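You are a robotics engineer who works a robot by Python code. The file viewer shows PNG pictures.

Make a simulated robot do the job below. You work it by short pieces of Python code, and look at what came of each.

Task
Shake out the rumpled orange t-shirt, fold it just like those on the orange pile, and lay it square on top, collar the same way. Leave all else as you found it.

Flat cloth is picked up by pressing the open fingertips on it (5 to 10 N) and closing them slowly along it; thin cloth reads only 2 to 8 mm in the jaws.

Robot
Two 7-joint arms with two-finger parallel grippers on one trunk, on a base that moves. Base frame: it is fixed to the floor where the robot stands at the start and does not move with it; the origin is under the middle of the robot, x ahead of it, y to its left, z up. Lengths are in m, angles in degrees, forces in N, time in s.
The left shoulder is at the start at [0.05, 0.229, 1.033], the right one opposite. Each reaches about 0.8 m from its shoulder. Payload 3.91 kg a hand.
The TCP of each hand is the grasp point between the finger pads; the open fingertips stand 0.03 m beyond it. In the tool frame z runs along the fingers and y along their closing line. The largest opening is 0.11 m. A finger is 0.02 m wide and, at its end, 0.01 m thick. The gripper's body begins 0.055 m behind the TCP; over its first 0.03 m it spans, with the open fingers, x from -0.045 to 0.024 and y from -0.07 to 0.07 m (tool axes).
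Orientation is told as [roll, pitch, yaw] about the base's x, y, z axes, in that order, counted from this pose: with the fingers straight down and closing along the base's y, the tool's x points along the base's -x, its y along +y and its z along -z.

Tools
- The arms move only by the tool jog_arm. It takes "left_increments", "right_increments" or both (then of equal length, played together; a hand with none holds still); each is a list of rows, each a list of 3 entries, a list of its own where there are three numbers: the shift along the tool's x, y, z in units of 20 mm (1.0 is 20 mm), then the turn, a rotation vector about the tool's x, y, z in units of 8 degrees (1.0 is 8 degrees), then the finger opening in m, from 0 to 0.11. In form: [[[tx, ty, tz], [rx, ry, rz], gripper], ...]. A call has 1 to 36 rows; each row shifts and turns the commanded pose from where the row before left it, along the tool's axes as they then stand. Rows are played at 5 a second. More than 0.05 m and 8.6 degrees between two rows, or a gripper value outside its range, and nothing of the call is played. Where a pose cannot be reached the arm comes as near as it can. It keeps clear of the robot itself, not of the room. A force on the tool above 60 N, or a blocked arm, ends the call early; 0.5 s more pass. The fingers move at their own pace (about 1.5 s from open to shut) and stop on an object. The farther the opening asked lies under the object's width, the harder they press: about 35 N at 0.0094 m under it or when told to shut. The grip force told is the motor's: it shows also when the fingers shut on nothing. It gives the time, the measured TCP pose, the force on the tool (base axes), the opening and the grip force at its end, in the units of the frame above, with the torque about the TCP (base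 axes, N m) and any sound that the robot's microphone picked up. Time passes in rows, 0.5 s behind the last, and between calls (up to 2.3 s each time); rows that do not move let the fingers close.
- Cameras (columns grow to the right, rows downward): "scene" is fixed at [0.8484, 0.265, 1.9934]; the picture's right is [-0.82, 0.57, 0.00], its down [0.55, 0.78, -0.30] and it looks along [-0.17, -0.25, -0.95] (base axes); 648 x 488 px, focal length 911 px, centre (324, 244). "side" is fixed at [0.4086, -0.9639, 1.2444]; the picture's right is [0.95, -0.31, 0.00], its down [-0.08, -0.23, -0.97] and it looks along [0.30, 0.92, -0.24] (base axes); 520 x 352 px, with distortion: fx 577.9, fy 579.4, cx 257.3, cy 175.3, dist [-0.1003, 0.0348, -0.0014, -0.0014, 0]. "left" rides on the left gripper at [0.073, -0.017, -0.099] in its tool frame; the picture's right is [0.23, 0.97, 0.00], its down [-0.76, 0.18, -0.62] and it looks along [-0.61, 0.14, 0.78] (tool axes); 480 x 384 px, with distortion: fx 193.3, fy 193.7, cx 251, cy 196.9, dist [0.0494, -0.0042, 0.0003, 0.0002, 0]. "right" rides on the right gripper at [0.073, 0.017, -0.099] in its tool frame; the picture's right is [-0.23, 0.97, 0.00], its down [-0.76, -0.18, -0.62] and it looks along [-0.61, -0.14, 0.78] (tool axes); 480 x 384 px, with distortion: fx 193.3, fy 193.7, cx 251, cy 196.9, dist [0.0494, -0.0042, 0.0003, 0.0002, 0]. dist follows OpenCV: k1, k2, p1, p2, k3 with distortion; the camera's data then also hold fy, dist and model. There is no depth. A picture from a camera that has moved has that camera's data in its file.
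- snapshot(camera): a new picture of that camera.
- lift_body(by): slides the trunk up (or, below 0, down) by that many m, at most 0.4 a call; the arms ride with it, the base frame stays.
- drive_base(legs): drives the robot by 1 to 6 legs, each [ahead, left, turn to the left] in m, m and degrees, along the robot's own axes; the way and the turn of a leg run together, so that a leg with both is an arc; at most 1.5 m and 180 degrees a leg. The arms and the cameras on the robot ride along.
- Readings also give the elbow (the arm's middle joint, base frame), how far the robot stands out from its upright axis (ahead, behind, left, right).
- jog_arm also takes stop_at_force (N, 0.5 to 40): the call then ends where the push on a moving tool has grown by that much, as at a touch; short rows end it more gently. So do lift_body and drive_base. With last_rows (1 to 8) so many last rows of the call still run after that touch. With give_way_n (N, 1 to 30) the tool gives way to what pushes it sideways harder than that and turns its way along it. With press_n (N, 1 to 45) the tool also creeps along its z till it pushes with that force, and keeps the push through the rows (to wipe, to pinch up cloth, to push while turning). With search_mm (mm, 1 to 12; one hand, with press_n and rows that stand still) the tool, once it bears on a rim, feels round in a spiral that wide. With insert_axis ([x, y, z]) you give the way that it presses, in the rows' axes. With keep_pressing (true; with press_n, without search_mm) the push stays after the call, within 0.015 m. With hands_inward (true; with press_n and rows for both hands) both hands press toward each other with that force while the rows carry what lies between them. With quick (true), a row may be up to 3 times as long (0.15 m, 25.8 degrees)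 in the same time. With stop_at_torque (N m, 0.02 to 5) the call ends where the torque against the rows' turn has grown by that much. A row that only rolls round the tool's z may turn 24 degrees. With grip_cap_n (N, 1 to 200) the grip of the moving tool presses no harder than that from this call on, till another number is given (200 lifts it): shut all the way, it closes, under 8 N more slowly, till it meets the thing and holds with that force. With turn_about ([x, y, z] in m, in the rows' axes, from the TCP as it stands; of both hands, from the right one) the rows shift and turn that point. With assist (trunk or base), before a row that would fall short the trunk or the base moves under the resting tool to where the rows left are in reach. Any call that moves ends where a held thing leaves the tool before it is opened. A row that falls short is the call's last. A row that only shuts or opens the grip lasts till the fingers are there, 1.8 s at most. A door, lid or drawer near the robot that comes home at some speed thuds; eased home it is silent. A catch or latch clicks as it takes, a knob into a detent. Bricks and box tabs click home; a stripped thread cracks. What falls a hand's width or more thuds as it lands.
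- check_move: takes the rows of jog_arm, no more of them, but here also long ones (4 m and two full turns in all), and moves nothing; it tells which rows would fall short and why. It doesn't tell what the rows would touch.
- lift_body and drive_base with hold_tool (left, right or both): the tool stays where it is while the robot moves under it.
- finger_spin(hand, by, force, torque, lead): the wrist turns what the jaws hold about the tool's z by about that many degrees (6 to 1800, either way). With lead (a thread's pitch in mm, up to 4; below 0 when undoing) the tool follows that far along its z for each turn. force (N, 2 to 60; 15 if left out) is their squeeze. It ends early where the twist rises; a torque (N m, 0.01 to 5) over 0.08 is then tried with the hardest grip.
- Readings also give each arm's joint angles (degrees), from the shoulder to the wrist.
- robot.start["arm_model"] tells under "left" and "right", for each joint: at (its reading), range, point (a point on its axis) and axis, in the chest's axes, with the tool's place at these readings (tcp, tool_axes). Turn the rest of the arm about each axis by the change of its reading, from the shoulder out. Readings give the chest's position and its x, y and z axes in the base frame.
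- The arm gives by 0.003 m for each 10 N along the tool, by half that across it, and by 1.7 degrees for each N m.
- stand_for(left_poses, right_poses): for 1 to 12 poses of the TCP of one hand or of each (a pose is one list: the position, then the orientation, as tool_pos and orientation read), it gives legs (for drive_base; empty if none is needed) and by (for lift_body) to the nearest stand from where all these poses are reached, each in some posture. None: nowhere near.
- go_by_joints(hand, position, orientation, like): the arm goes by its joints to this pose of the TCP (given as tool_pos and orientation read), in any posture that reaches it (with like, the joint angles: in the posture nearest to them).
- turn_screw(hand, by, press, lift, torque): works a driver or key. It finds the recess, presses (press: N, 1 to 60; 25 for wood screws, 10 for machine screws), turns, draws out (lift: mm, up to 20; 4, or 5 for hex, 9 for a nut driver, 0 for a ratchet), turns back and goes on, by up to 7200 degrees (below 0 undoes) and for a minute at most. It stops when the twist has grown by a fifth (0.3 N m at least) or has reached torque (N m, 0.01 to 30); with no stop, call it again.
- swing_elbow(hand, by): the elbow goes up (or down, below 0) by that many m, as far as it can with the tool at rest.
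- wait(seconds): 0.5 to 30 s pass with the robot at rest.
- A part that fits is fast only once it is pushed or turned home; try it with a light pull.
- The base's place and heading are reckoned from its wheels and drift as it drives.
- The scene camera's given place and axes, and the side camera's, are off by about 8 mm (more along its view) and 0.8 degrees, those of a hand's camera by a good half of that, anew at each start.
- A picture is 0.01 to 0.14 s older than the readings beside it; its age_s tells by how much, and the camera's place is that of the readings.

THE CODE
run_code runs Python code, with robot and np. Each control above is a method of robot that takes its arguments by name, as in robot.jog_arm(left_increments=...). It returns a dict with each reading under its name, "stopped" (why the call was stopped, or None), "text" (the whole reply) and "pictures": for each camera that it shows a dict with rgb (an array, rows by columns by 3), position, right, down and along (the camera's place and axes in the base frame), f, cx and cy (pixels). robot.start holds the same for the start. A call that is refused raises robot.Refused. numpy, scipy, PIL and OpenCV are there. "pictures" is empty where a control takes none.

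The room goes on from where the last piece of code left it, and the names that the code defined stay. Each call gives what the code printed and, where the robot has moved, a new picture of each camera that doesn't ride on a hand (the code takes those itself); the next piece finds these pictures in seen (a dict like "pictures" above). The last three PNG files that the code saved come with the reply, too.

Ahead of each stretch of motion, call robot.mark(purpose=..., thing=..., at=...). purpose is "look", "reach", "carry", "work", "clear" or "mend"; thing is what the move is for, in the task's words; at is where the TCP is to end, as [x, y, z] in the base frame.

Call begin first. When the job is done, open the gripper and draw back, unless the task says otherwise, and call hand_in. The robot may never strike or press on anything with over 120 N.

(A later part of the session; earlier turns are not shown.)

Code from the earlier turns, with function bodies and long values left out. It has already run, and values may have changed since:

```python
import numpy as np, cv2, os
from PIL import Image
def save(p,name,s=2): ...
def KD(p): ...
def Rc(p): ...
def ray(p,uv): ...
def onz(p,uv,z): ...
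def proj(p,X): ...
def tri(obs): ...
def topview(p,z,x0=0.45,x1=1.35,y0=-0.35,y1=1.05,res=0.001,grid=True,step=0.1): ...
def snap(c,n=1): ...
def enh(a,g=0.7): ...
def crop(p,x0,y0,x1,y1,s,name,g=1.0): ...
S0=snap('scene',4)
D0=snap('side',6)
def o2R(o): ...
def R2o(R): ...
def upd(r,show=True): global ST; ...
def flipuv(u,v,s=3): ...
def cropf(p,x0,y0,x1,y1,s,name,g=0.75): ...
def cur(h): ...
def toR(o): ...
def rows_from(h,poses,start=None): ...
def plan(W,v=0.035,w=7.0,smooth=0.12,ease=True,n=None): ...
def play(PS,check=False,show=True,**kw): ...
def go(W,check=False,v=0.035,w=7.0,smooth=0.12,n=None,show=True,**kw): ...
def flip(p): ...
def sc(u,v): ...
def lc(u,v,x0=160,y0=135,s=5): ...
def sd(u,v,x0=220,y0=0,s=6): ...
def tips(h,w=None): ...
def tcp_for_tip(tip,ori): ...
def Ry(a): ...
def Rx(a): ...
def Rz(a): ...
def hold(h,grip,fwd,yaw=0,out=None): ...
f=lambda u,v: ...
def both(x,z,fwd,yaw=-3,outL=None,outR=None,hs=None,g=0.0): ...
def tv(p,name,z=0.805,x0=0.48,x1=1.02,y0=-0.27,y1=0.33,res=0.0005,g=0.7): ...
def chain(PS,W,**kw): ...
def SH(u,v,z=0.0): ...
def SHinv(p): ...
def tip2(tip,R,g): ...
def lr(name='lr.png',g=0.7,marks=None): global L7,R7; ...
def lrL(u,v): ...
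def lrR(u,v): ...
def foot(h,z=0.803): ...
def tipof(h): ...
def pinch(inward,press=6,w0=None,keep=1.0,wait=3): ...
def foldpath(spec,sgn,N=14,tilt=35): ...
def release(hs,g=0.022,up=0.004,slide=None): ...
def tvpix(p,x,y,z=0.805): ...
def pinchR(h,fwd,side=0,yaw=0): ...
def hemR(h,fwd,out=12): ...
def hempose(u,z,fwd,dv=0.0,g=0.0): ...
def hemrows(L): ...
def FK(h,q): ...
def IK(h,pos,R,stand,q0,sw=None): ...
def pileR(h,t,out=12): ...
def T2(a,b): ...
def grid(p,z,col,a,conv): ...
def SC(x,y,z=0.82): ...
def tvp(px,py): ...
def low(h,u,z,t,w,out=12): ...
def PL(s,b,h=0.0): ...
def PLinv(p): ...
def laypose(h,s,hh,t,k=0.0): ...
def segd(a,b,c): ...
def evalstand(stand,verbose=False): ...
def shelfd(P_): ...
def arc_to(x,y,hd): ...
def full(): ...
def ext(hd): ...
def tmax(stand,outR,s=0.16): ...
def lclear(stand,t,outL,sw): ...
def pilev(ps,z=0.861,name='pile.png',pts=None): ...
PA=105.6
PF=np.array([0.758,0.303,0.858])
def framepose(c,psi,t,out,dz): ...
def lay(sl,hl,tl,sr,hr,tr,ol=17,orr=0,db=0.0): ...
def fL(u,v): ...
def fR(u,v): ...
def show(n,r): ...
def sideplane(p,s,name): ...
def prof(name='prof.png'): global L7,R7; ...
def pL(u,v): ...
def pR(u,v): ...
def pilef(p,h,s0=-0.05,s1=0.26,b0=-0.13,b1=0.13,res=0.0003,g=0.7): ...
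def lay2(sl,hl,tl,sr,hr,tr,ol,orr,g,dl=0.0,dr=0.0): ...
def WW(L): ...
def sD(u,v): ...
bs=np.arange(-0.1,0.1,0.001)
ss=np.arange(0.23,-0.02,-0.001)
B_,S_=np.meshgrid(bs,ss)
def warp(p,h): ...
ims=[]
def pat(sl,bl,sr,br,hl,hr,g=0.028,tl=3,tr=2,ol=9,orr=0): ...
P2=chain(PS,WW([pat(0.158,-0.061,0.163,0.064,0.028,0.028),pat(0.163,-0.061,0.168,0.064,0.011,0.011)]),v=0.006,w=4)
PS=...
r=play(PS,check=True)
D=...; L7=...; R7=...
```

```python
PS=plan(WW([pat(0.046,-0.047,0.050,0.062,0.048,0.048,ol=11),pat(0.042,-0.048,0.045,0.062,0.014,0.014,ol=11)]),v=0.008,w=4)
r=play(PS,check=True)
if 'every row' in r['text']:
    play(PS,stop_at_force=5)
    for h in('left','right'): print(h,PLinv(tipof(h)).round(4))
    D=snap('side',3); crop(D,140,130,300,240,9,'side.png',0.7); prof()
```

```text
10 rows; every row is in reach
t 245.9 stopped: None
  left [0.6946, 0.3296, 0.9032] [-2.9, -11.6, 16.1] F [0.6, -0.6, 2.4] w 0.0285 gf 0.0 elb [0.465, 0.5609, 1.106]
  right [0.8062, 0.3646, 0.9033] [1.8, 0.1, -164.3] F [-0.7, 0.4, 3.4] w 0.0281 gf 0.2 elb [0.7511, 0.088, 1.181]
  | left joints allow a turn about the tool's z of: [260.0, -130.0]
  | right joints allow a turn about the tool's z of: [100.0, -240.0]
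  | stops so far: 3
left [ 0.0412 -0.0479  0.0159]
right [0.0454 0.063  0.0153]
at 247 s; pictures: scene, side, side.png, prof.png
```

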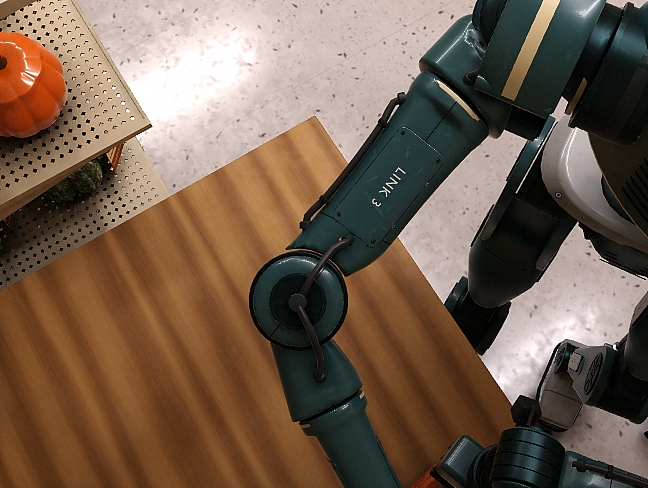

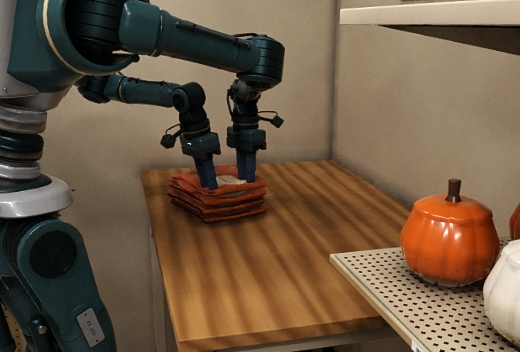

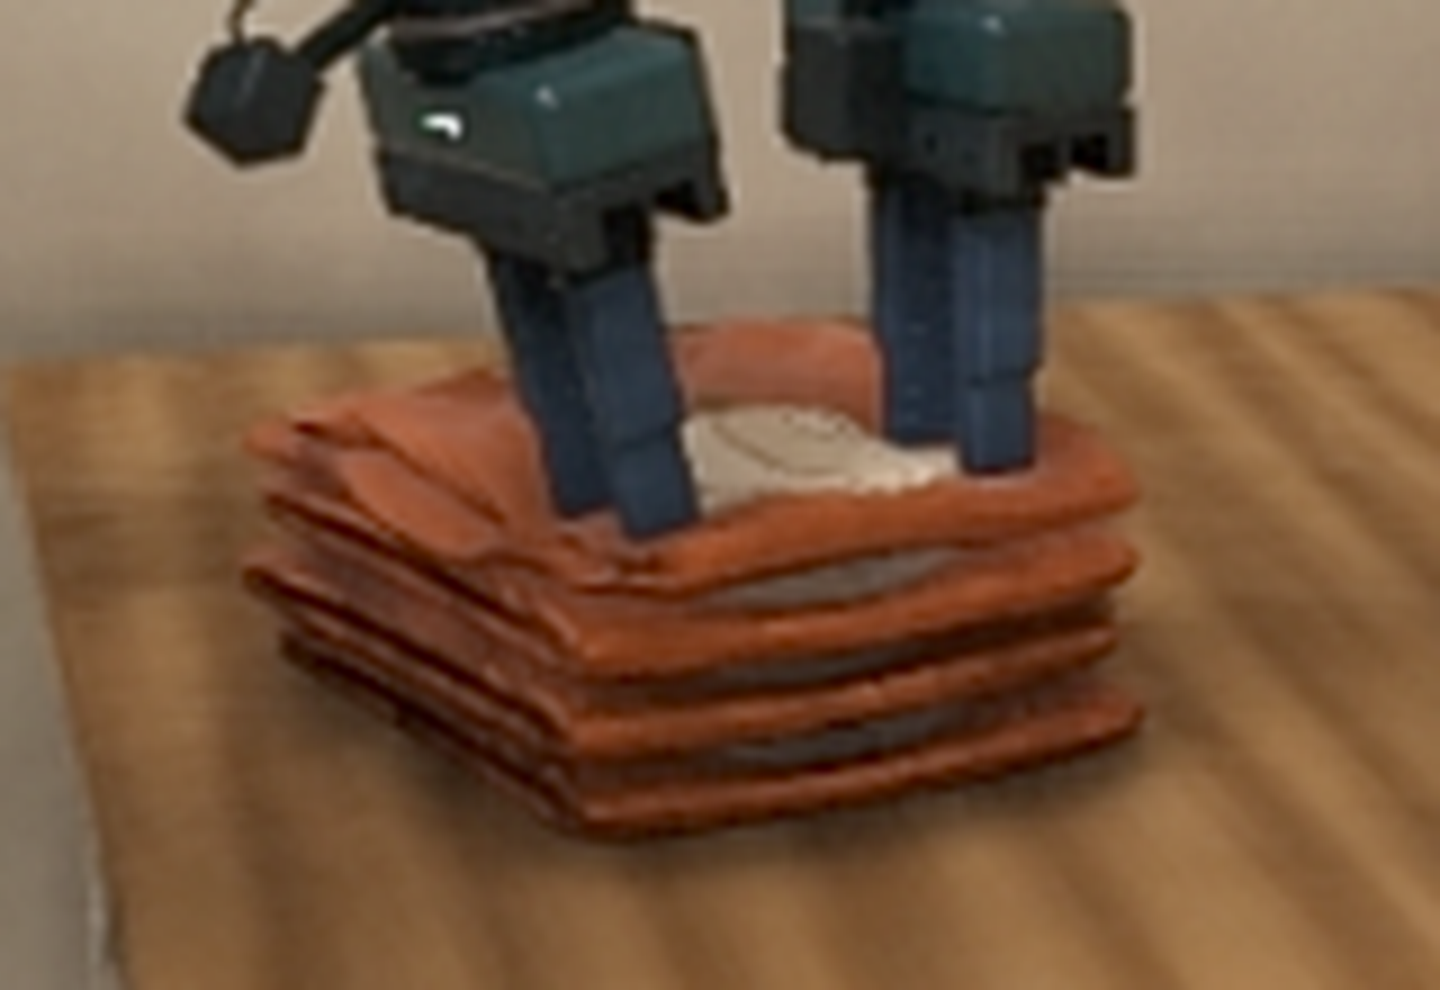

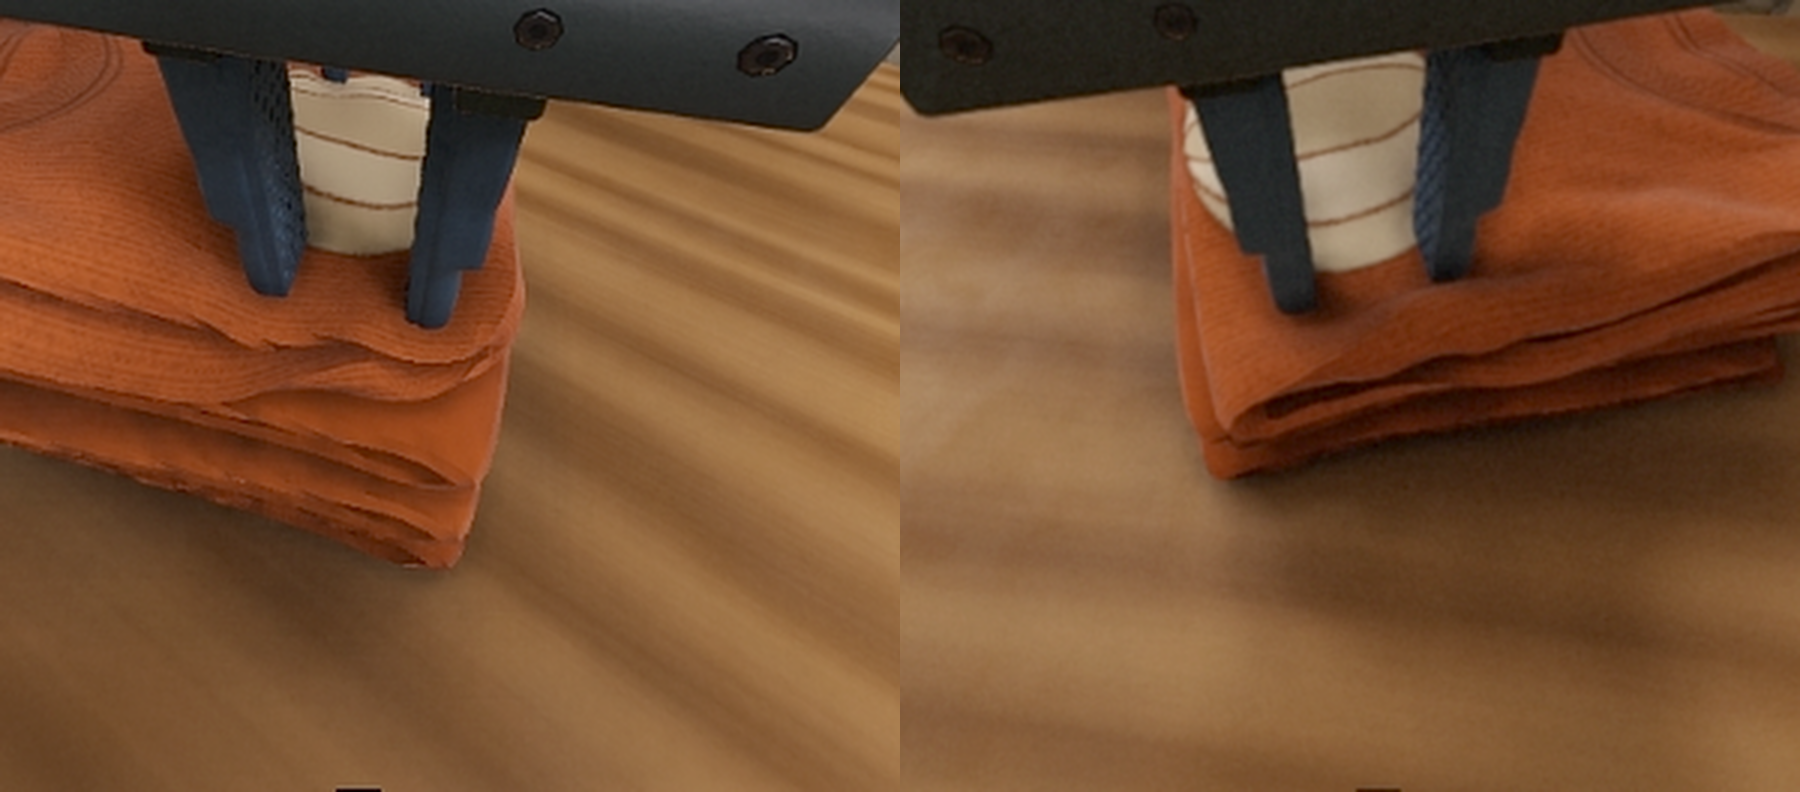

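```python
PS=plan(WW([pat(0.042,-0.048,0.045,0.063,0.06,0.06,ol=11),pat(0.05,-0.06,0.045,0.07,0.13,0.13,g=0.05,ol=10),pat(0.07,-0.085,0.04,0.085,0.21,0.21,g=0.09,tl=2,tr=0,ol=6,orr=0)]),v=0.025,w=4)
r=play(PS,check=True)
if 'every row' in r['text']:
    robot.mark(purpose='clear',thing='folded orange t-shirt on the pile',at=[0.74,0.36,1.10])
    play(PS)
    for h in('left','right'): print(h,PLinv(tipof(h)).round(4))
    D=snap('side',4); crop(D,140,130,300,240,9,'side.png',0.7); L7=snap('left',2); R7=snap('right',2); full()
    Image.fromarray(np.hstack([pilef(L7,0.025),pilef(R7,0.025)])).save('pf.png')
```

```text
10 rows; every row is in reach
t 252.7 stopped: None
  left [0.6548, 0.3493, 1.0967] [-2.2, -5.8, 16.0] F [-0.2, -1.0, 0.3] w 0.0903 gf 0.0 elb [0.4828, 0.6019, 1.219]
  right [0.8293, 0.3651, 1.0972] [0.3, 0.0, -164.4] F [-0.4, -0.1, 0.2] w 0.0895 gf 0.0 elb [0.764, 0.0731, 1.2711]
  | left joints allow a turn about the tool's z of: [250.0, -100.0]
  | right joints allow a turn about the tool's z of: [100.0, -230.0]
  | stops so far: 3
left [ 0.0712 -0.0839  0.2089]
right [0.0405 0.0854 0.2092]
at 253 s; pictures: scene, side, side.png, full.png, pf.png
```

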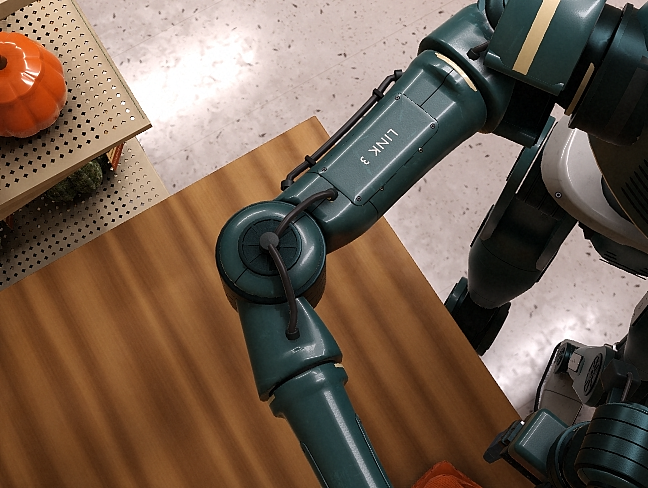

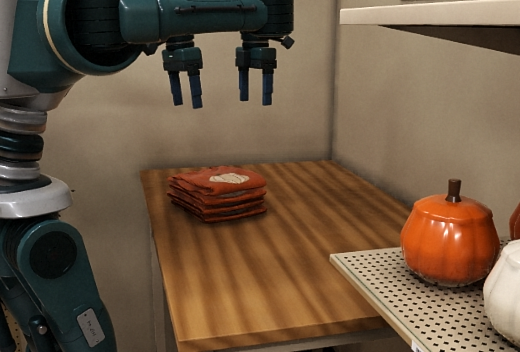

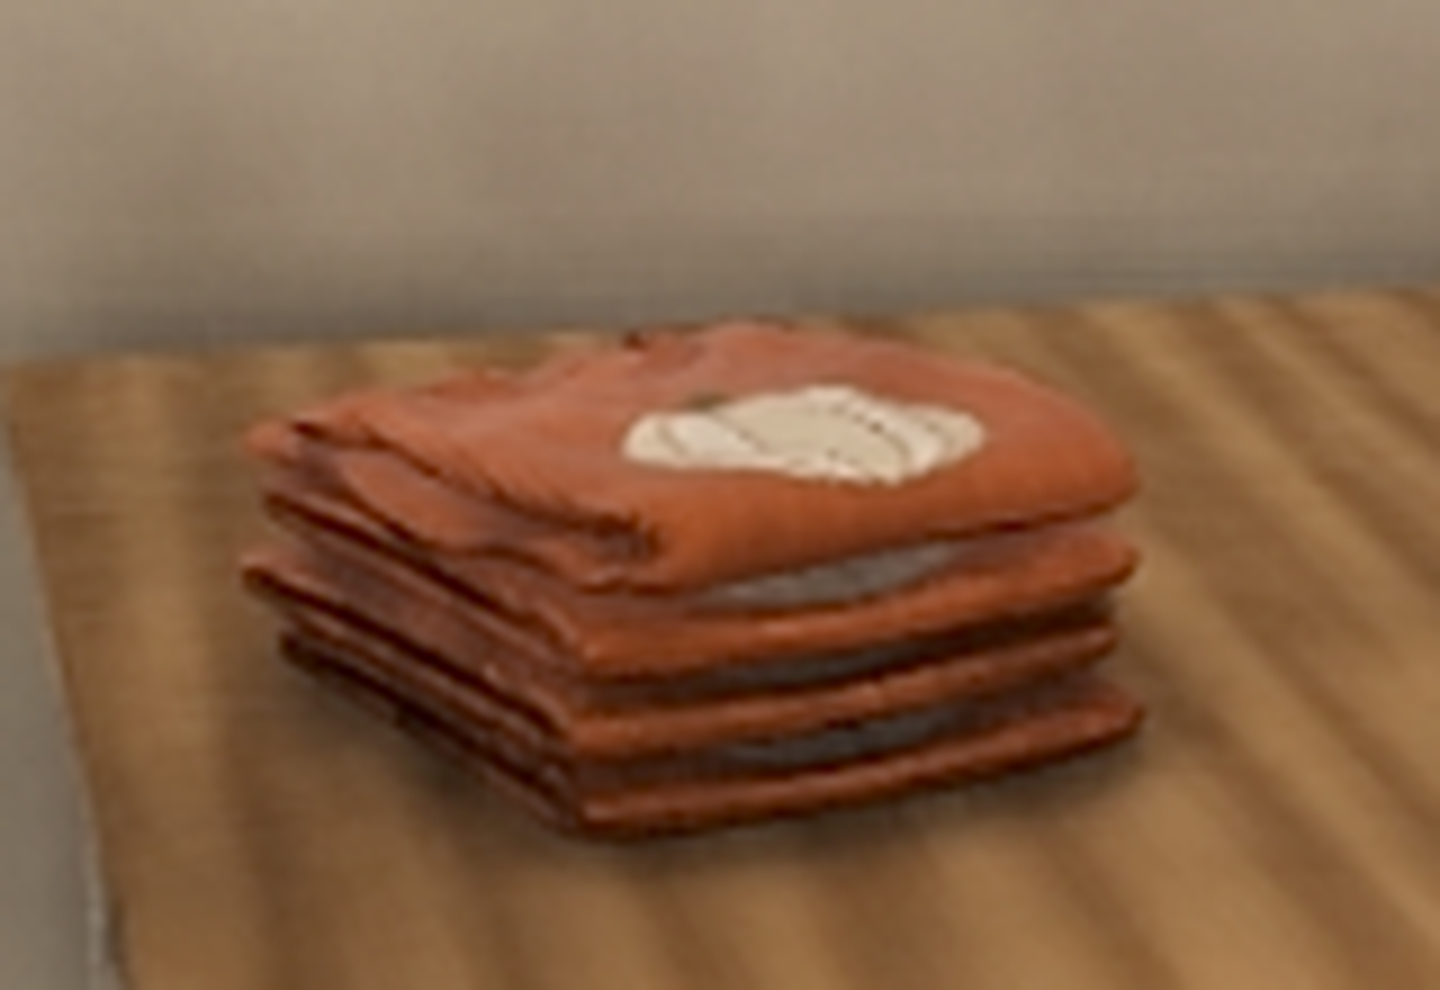

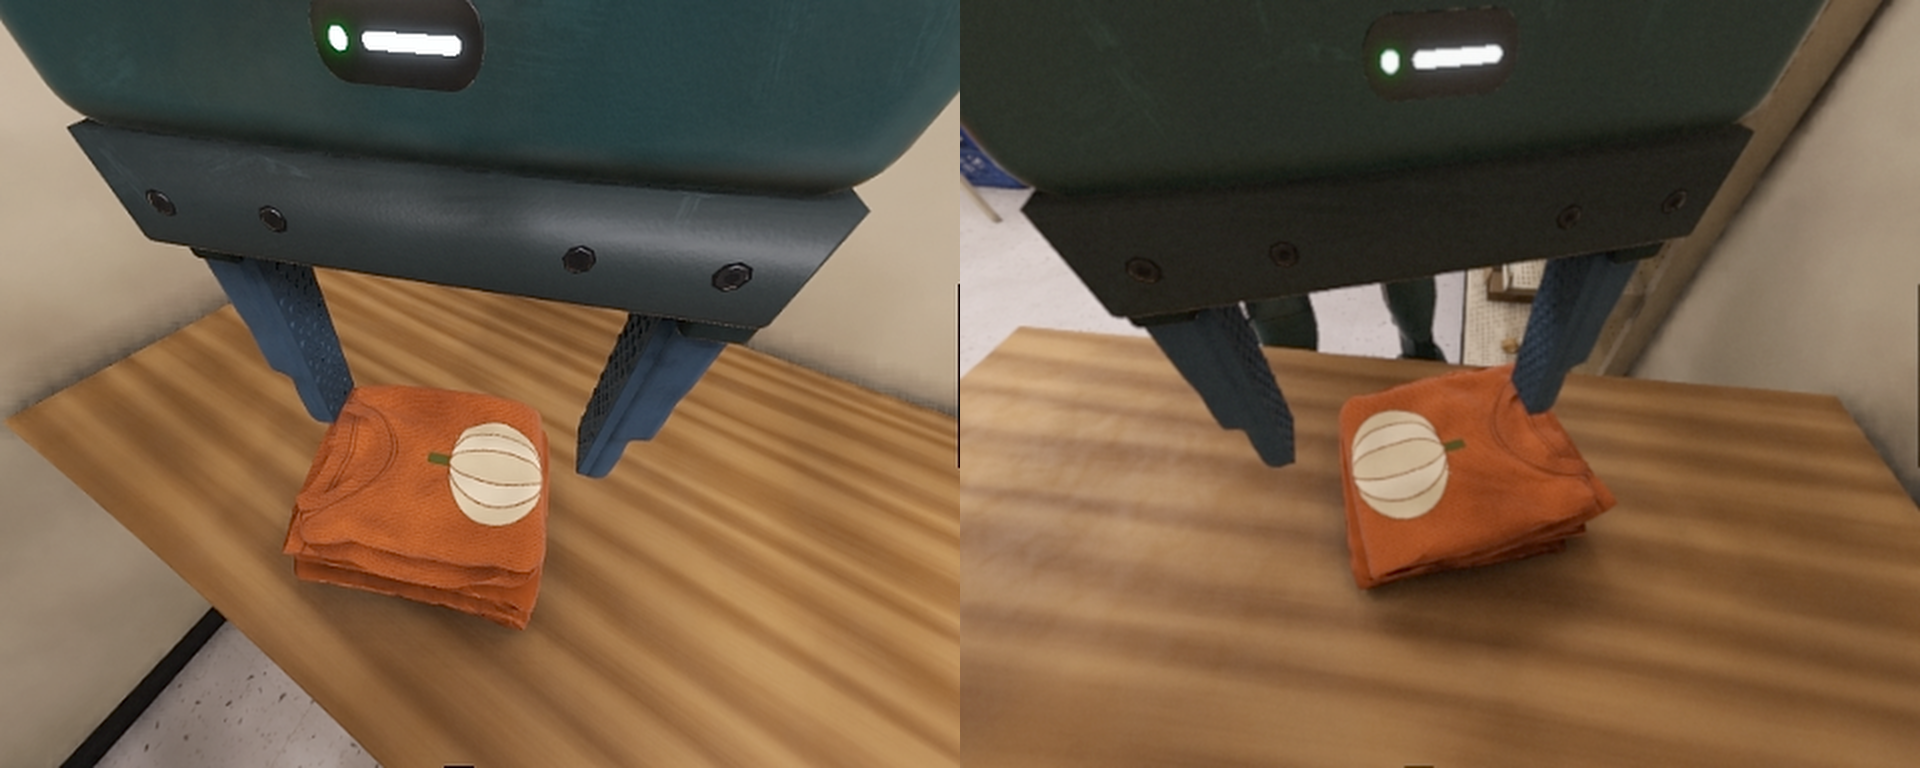

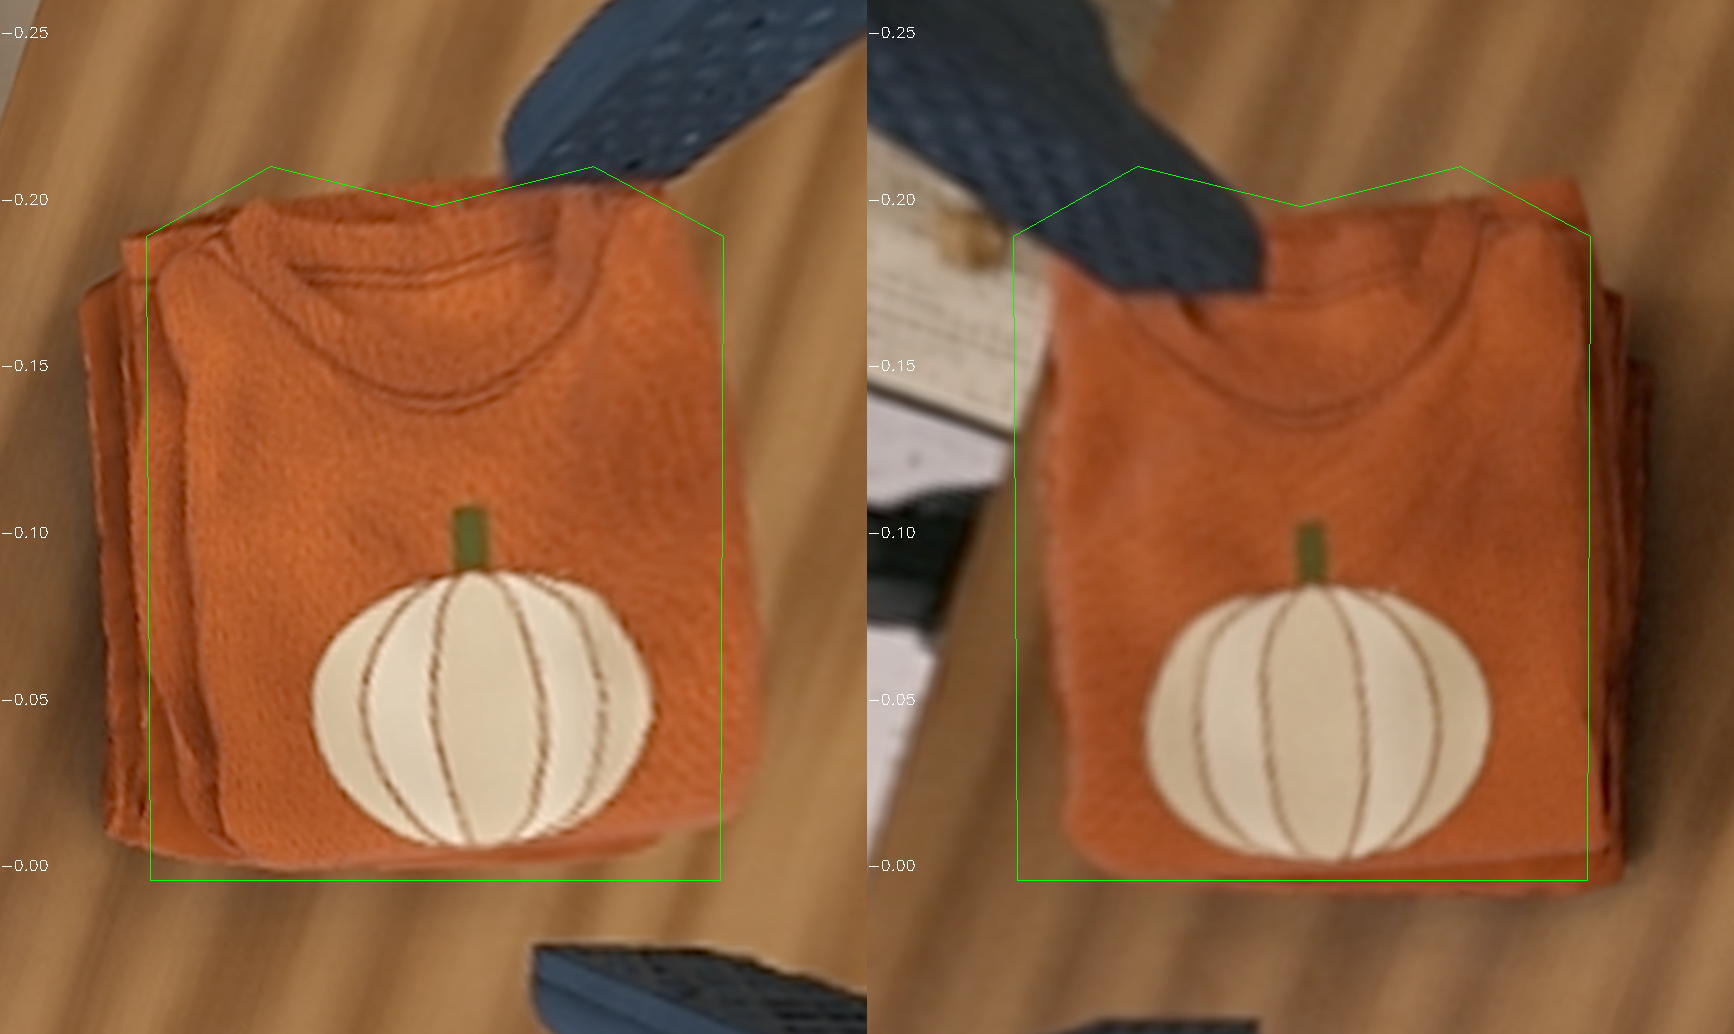

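```python
show('stem top',tri([(L7,fL(429,457)),(R7,fR(1464,443))]))
show('print bottom',tri([(L7,fL(542,481)),(R7,fR(1352,468))]))
show('front neckline',tri([(L7,fL(398,447)),(R7,fR(1492,428))]))
for n_,p,uv,hh in(('hem near',L7,fL(284,552),0.008),('hem far',R7,fR(1615,502),0.008),('fold near',L7,fL(537,577),0.012),('fold far',R7,fR(1371,577),0.012)):
    print(n_,PLinv(onz(p,uv,0.858+hh)).round(3))
S=snap('scene',3)
Image.fromarray(np.vstack([np.hstack([enh(D0['rgb'],0.8),enh(D['rgb'],0.8)]),np.hstack([enh(S0['rgb'][:352,:520],0.8),enh(S['rgb'][:352,:520],0.8)])])).resize((1872,1267),Image.LANCZOS).save('cmp.png')
```

```text
stem top [0.1042 0.0062 0.0315] [0.0025, 0.0025]
print bottom [0.0049 0.0085 0.0339] [0.0026, 0.0026]
front neckline [0.1306 0.0025 0.0415] [0.0029, 0.0029]
hem near [ 0.195 -0.089  0.008]
hem far [0.215 0.077 0.008]
fold near [ 0.002 -0.06   0.012]
fold far [0.004 0.088 0.012]
at 253 s; pictures: cmp.png
```

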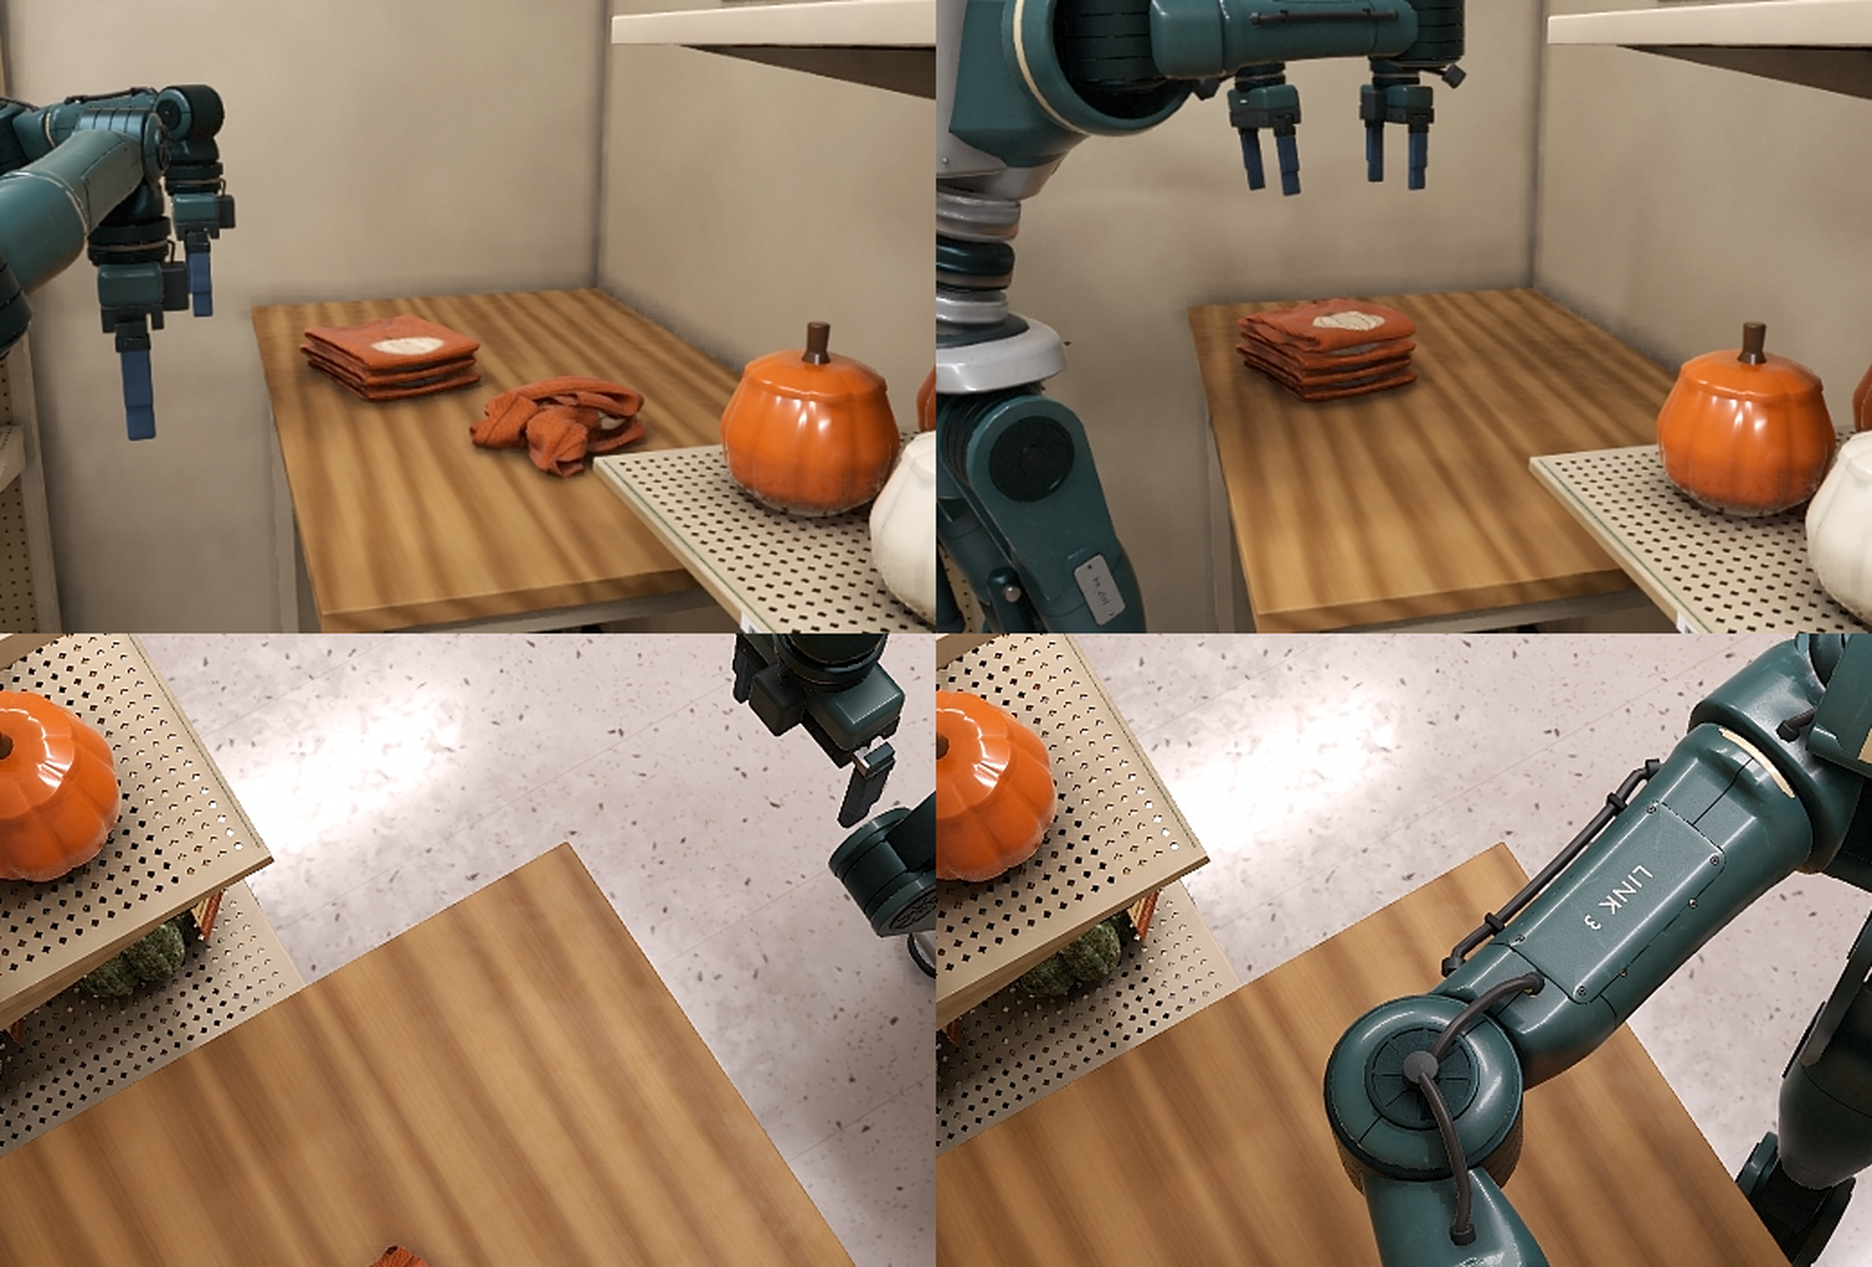

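Request:
hand_in()

```text
Handed in.
```

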